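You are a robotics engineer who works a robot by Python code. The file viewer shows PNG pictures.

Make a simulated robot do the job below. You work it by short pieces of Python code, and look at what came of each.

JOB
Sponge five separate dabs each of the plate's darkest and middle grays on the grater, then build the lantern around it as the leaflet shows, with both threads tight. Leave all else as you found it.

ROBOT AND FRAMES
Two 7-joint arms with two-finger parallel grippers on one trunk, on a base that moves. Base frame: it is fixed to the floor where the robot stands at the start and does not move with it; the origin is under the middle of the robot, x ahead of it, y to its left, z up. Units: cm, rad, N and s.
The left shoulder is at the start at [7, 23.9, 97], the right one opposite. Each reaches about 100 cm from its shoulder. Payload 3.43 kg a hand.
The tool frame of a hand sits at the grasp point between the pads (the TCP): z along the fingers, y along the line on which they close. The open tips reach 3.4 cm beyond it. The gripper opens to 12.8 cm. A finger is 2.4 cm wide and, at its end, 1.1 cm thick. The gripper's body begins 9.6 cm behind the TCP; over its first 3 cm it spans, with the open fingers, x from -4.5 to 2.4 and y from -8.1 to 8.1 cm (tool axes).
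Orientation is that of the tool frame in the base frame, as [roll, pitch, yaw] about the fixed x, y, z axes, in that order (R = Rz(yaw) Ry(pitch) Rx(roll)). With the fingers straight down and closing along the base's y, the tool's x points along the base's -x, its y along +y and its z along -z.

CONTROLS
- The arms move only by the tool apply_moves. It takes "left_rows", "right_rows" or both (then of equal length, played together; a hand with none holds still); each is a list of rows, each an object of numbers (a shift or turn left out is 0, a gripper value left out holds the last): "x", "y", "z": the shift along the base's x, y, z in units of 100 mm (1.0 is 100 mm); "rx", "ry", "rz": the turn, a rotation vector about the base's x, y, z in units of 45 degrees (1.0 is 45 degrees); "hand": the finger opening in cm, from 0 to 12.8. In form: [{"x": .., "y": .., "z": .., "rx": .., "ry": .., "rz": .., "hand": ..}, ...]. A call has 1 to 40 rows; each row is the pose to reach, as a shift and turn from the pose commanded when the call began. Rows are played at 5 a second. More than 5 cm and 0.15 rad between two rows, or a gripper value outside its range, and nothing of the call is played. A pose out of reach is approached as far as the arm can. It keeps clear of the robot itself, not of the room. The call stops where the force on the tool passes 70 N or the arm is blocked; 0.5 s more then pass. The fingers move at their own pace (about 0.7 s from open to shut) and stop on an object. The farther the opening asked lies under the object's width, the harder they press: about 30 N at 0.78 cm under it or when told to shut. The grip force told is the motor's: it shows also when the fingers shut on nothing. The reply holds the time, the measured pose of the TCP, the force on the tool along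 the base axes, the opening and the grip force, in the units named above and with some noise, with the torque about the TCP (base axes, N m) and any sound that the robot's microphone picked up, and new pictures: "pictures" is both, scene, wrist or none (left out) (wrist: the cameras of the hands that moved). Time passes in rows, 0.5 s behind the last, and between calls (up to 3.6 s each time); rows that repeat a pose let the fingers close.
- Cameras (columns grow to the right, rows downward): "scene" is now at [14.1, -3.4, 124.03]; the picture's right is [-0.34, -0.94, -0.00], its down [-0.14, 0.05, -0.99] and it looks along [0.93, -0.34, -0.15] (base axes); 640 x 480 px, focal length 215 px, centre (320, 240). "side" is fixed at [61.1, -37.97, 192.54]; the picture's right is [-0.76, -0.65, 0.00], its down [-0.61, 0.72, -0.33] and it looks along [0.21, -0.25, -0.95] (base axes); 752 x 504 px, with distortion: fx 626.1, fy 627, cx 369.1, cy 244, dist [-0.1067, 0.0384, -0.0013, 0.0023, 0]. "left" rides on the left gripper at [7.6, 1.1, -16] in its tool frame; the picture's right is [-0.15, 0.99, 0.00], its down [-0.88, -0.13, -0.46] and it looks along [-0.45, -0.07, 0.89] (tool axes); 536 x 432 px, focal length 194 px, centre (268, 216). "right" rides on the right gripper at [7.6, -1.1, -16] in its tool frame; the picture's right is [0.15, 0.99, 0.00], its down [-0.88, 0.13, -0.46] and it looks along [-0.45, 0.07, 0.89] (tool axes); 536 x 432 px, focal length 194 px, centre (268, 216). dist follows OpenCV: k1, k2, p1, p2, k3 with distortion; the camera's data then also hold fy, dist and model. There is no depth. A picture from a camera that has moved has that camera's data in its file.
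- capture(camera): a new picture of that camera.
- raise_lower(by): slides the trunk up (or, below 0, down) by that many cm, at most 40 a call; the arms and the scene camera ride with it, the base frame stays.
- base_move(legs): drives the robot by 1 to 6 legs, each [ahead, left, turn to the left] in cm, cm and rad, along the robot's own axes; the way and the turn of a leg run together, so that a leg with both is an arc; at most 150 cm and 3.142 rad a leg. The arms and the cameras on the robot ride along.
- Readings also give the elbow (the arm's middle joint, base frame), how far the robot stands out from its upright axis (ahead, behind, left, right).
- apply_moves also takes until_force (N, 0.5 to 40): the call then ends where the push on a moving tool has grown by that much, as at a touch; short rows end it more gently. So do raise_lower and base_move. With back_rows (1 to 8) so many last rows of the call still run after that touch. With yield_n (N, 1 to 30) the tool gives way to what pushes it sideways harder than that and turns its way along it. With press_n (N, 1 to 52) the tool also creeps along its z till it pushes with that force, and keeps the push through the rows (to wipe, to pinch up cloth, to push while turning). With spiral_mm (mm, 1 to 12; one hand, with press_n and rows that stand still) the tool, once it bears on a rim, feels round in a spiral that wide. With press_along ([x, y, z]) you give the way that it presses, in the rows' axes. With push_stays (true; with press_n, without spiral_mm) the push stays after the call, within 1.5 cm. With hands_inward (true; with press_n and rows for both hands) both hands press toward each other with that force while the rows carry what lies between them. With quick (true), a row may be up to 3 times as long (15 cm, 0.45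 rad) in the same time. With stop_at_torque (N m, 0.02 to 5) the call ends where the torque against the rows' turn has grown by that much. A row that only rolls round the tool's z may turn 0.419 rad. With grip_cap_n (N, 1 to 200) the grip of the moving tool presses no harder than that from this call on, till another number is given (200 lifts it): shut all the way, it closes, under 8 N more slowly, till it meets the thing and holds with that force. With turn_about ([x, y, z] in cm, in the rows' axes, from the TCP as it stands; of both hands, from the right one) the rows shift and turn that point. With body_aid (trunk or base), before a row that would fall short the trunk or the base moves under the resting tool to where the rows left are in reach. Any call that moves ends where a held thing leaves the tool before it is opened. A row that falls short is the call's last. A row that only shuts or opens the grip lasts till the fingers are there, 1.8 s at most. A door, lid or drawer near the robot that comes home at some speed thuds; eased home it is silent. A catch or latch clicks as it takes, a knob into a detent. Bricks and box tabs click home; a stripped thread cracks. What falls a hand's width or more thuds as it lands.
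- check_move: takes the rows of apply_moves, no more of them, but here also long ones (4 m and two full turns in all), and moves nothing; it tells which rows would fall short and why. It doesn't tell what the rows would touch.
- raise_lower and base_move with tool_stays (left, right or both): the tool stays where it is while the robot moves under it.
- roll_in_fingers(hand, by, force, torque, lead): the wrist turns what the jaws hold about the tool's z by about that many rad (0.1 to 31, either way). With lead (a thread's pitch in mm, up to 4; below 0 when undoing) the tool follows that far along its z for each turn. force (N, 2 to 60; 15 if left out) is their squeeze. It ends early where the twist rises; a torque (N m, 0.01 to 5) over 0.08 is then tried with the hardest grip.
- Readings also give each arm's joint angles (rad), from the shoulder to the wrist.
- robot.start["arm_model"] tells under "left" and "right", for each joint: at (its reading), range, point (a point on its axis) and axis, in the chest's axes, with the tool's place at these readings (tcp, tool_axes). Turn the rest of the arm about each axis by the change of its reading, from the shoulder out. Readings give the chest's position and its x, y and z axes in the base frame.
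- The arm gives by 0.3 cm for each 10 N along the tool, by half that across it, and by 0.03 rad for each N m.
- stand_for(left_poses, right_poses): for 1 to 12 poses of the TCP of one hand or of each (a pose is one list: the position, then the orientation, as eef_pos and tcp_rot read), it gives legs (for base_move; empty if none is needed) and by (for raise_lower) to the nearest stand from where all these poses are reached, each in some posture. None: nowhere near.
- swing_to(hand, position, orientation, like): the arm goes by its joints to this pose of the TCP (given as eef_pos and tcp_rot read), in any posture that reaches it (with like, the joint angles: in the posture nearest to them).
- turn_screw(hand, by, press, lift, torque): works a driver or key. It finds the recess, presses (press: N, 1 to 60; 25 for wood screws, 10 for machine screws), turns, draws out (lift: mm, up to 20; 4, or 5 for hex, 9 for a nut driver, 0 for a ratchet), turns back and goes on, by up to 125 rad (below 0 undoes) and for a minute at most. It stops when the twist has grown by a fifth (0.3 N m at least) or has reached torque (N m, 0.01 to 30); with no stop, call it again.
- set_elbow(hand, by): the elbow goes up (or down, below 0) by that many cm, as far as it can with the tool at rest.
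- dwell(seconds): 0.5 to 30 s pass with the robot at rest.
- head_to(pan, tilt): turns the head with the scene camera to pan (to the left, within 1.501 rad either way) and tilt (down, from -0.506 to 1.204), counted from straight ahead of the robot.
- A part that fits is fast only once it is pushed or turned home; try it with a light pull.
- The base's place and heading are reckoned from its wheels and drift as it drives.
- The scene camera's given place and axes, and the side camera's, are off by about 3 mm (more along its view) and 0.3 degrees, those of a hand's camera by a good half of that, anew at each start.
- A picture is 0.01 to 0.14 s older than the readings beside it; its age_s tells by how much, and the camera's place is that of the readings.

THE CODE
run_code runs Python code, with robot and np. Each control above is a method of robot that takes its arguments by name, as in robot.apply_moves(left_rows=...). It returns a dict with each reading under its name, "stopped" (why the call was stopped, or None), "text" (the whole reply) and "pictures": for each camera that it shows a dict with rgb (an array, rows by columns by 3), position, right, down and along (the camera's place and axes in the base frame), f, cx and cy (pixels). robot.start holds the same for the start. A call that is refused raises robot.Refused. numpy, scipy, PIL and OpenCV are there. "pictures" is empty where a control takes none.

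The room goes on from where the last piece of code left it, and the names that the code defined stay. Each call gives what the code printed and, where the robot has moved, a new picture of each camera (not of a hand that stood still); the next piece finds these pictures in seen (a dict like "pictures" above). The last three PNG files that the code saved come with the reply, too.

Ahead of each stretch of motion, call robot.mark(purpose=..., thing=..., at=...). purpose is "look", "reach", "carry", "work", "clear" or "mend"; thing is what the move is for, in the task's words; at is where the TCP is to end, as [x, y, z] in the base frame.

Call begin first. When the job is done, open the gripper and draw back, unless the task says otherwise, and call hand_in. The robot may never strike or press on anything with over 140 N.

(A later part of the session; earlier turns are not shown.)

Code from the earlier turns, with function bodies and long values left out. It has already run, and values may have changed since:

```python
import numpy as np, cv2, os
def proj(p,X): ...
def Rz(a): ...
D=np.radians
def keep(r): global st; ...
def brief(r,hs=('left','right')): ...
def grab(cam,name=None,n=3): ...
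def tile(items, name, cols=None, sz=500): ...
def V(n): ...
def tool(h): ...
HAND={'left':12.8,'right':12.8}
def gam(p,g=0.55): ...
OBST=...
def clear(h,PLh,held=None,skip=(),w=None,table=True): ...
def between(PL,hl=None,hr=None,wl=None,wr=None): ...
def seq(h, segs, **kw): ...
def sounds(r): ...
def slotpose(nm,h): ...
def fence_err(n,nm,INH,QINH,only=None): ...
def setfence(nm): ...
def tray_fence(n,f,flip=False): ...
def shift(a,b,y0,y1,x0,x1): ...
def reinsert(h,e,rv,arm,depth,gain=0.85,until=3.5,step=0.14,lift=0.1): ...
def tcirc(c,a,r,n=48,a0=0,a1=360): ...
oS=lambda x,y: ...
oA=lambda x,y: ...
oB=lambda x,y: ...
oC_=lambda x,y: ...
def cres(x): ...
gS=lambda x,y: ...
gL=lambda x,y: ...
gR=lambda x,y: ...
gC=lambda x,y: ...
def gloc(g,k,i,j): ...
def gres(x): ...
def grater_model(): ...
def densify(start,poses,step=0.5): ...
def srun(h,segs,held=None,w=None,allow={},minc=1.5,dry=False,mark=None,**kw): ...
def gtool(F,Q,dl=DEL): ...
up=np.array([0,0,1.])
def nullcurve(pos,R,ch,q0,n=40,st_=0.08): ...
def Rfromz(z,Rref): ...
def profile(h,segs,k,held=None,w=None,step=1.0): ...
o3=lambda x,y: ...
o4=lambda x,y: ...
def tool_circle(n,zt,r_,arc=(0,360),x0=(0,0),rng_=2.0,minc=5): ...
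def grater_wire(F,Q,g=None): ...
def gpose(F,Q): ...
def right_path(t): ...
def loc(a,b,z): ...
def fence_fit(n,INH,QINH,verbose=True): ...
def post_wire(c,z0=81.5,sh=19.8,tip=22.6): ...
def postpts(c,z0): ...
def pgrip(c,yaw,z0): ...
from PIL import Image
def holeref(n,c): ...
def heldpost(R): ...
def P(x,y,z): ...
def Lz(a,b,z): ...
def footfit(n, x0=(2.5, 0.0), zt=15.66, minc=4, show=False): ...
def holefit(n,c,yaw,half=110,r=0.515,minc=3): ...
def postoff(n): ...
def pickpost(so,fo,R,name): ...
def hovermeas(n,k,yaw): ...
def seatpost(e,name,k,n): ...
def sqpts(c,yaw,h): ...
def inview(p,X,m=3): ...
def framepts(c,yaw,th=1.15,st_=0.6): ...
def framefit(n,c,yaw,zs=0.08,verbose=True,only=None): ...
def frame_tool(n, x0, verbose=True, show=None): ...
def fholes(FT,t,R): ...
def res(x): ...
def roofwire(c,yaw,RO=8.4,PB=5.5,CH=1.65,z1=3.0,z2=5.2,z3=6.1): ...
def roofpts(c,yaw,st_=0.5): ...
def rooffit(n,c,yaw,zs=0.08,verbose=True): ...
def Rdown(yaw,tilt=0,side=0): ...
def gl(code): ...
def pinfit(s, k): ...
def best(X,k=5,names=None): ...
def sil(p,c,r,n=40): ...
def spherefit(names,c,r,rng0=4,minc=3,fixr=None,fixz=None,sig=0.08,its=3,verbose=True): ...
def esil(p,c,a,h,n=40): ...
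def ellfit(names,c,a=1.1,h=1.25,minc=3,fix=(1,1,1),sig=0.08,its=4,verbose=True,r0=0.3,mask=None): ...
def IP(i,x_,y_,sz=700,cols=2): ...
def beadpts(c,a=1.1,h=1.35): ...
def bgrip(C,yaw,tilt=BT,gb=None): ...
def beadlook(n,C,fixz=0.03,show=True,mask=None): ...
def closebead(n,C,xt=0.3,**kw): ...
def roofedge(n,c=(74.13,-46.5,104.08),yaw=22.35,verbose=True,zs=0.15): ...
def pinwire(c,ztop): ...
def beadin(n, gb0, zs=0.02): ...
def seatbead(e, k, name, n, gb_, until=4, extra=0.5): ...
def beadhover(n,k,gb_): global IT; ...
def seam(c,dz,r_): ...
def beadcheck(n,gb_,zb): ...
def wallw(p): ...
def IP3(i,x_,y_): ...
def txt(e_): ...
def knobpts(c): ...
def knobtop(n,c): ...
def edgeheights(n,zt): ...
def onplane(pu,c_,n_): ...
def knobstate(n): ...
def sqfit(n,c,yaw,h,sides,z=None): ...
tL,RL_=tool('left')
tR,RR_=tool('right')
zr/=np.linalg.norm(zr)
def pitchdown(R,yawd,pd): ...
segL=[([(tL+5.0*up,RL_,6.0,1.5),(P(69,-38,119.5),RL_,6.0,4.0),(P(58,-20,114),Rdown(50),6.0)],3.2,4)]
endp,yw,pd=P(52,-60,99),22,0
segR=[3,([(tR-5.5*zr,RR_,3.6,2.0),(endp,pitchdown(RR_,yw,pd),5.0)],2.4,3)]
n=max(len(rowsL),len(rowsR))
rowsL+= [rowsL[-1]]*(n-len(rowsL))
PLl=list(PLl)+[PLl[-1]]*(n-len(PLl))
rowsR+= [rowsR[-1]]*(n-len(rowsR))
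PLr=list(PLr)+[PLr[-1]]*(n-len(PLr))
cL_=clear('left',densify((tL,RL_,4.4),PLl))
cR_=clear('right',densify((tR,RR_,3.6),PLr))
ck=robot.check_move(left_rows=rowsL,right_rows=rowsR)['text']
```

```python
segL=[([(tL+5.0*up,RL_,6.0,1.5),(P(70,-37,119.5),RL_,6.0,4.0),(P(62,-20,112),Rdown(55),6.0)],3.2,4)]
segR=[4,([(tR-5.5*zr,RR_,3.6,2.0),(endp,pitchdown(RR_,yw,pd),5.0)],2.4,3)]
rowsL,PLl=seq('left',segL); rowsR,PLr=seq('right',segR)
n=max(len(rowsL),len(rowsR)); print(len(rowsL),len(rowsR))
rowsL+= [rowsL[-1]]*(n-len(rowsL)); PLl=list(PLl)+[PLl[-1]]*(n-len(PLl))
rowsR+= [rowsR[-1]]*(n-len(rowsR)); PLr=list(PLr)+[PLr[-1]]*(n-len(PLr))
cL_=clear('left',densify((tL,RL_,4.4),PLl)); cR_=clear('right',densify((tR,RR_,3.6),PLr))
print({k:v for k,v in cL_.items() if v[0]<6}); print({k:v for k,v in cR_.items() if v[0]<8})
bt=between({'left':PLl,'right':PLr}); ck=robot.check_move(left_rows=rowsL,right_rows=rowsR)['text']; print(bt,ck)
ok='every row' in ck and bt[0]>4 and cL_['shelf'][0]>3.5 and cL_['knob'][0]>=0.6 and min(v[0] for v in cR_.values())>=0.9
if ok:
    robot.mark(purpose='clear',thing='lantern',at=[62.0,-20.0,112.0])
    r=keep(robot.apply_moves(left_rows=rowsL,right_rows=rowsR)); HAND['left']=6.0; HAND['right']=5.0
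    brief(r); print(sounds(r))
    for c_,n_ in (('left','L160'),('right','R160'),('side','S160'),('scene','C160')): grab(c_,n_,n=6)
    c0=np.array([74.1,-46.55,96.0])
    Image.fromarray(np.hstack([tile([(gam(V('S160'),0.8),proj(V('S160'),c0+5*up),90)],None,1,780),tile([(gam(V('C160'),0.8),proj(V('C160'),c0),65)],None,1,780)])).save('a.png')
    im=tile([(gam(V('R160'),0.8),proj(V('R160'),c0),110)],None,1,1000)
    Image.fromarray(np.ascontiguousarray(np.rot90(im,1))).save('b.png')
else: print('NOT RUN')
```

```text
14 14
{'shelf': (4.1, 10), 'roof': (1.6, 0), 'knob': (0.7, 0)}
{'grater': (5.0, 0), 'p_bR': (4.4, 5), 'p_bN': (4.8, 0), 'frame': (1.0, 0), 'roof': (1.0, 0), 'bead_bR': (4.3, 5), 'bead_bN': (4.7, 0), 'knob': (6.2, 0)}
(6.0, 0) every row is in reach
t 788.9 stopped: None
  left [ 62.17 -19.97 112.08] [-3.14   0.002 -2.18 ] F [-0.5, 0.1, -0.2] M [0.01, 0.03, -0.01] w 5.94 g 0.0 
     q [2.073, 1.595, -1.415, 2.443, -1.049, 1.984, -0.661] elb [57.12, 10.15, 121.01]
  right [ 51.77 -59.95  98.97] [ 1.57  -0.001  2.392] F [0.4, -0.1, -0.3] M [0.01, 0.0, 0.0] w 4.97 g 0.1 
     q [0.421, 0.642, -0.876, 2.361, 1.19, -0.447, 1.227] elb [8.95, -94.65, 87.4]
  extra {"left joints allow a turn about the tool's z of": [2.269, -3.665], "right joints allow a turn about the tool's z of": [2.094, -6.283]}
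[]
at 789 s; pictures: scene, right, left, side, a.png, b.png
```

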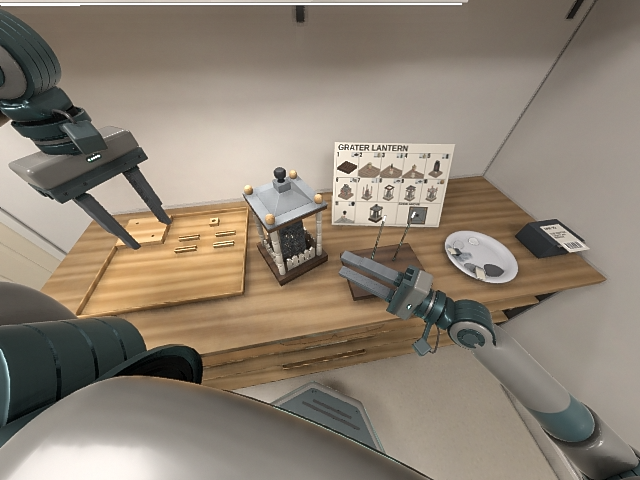

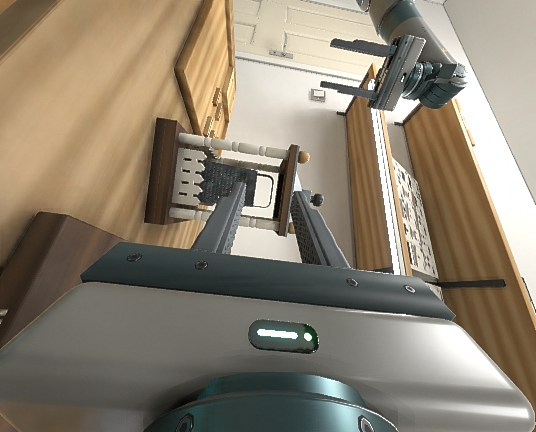

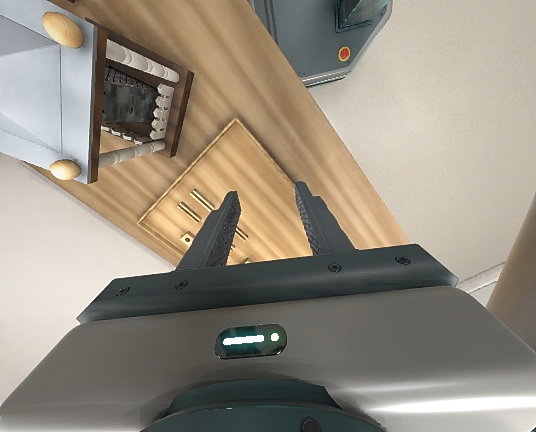

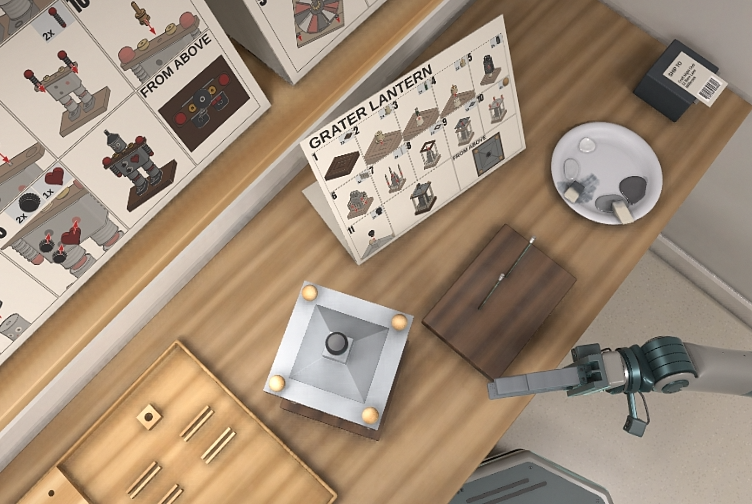

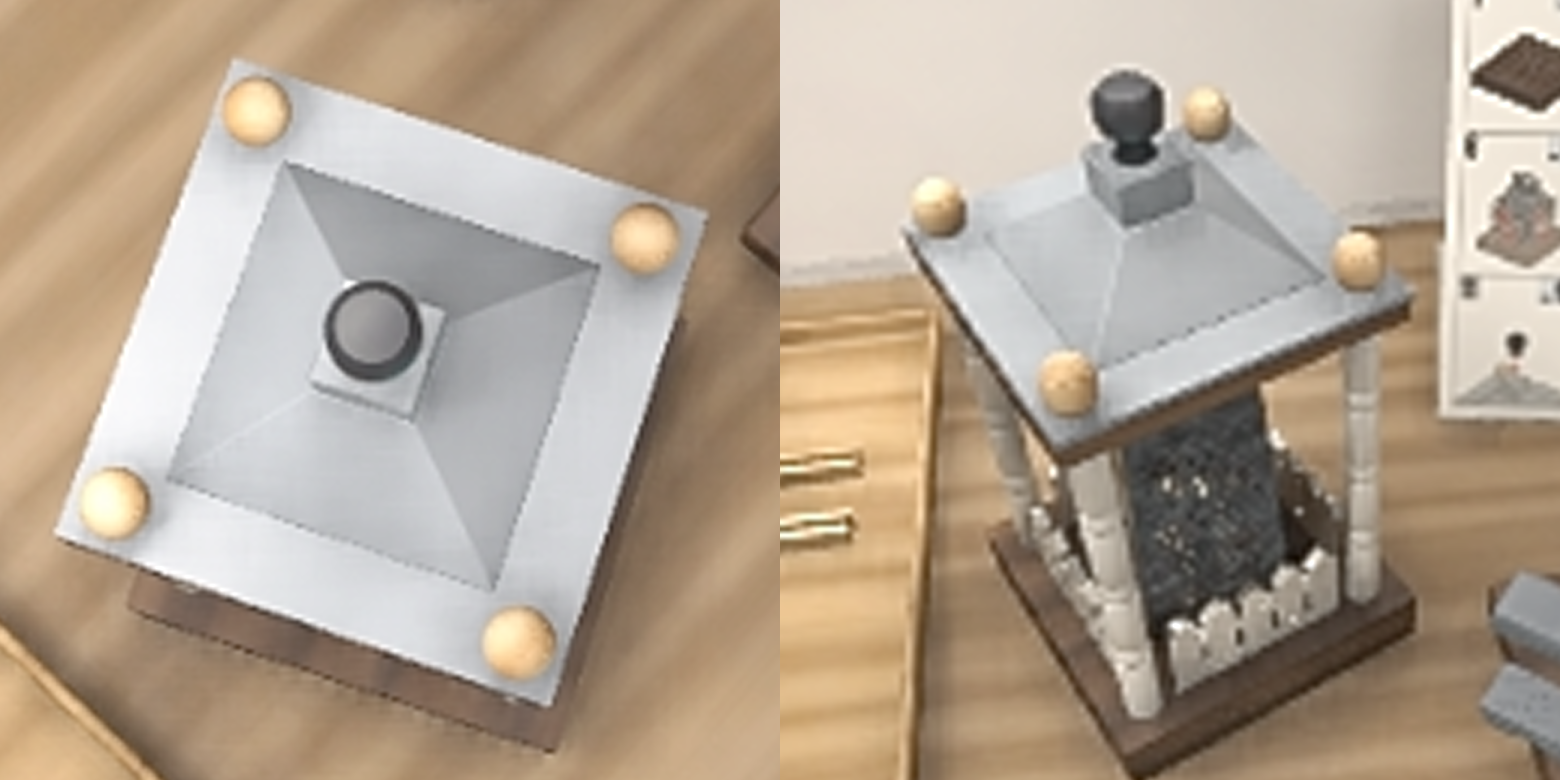

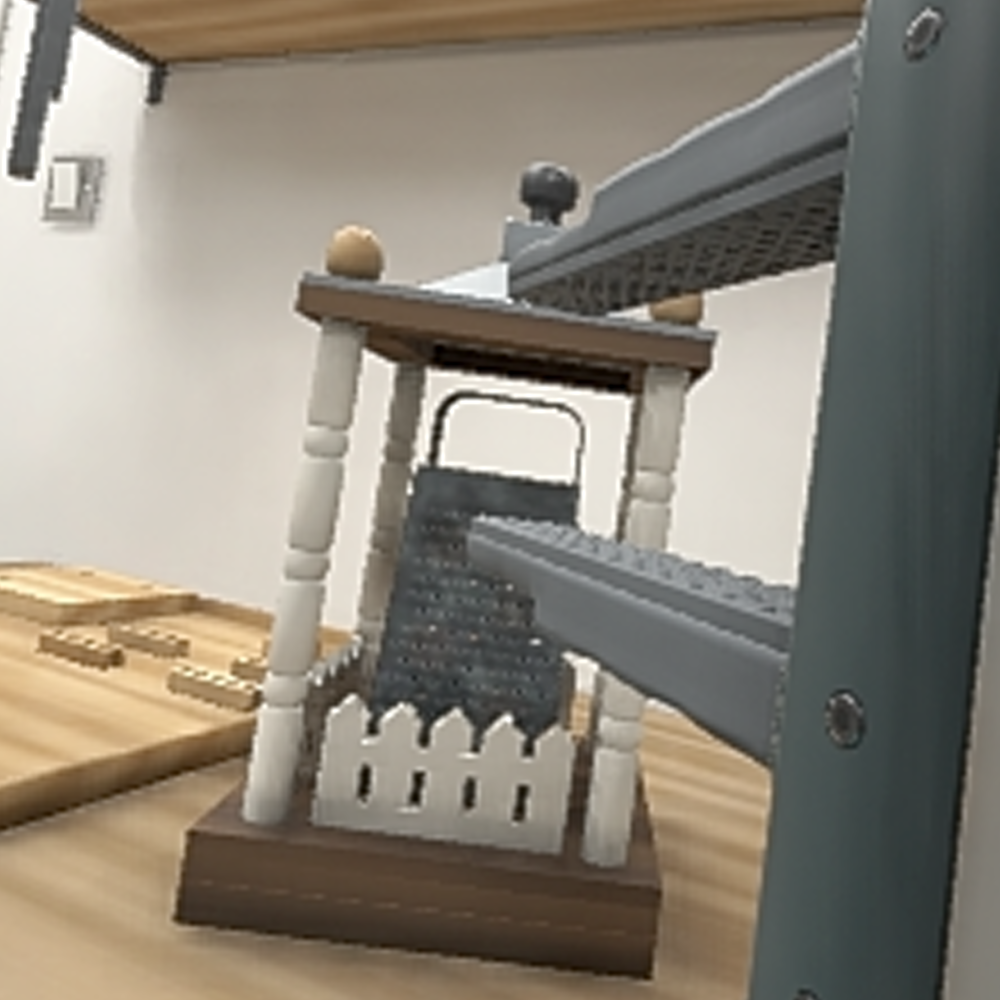

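```python
s0=robot.start['pictures']['side']['rgb']; s1=V('S160')['rgb']
Image.fromarray(np.hstack([s0,s1.astype(np.uint8)])).save('a.png')
p=V('S160')
Image.fromarray(np.hstack([tile([(gam(p,0.9),(415,140),130)],None,1,1000),np.vstack([tile([(dict(rgb=s0),(607,172),65)],None,1,500),tile([(p,(607,172),65)],None,1,500)])])).save('b.png')
Image.fromarray(np.hstack([tile([(gam(V('L160'),0.6),(135,105),60)],None,1,750),tile([(gam(V('C160'),0.6),(292,240),32)],None,1,750)])).save('c.png')
```

```text
at 789 s; pictures: a.png, b.png, c.png
```

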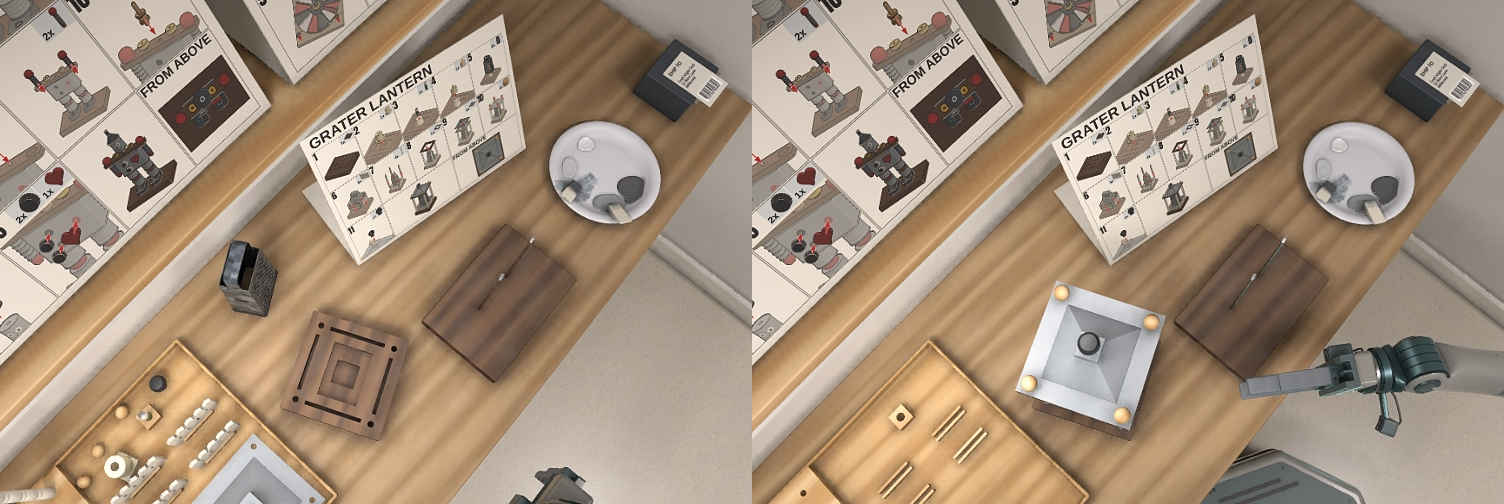

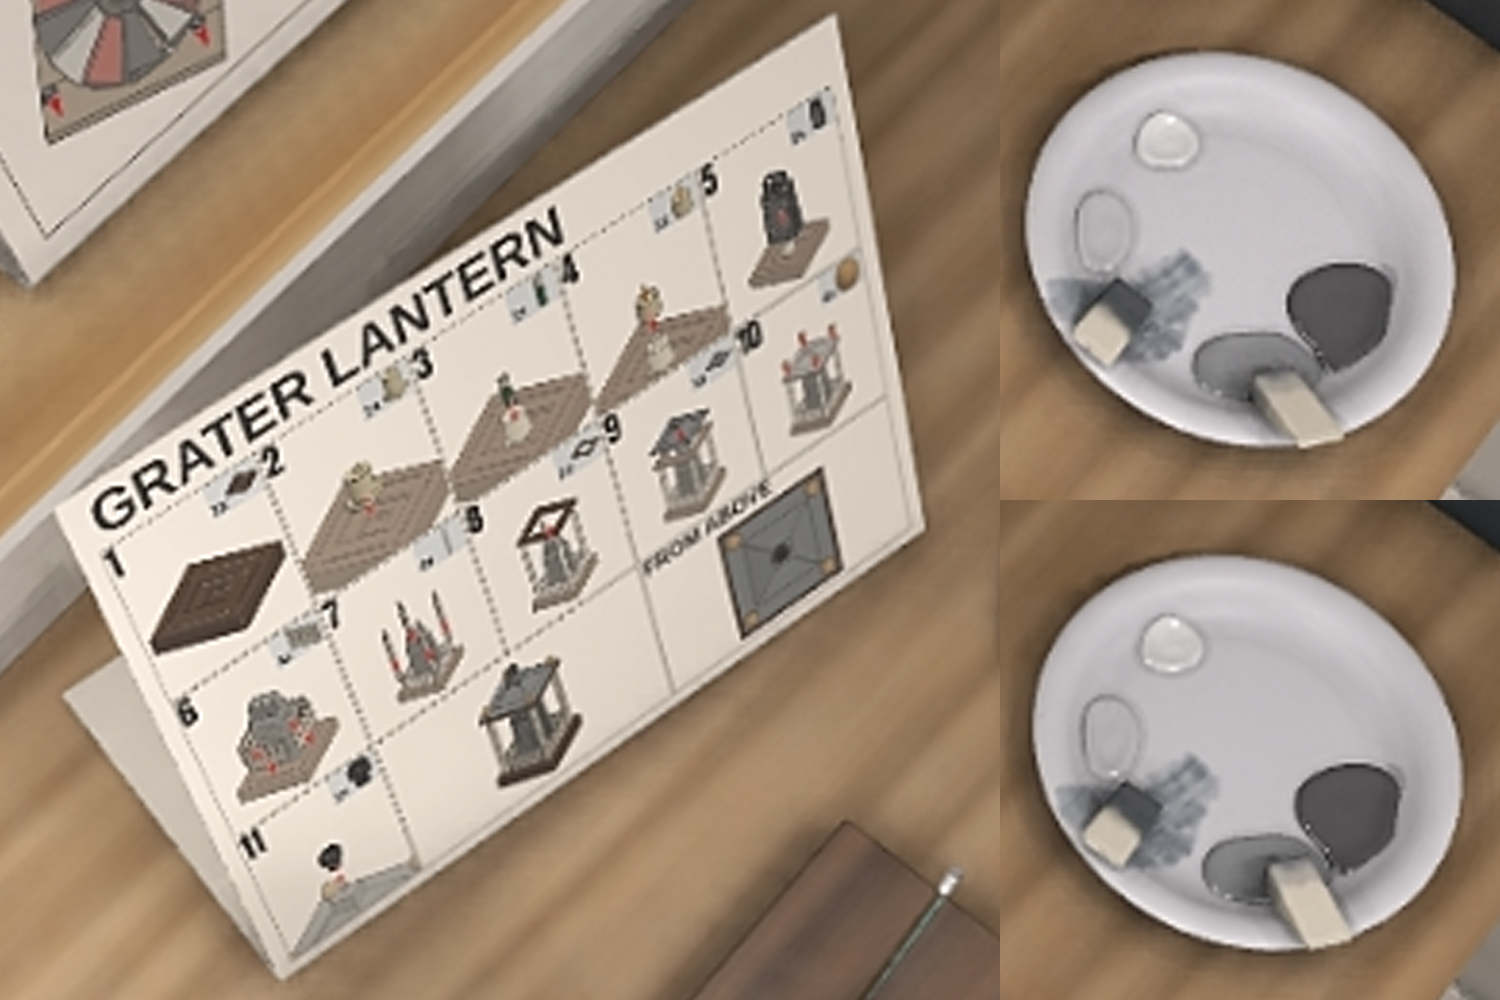

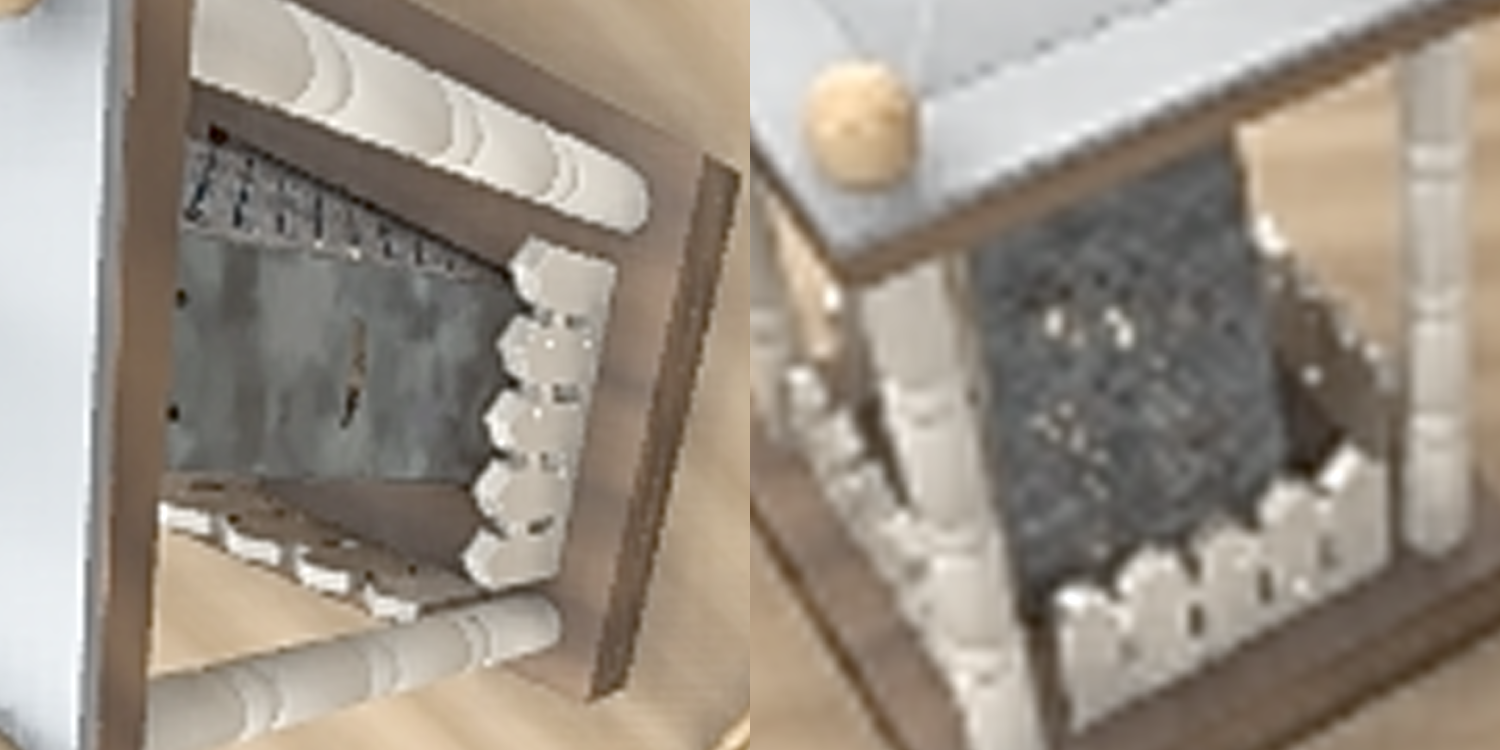

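Request:
hand_in()

```text
Handed in.
```

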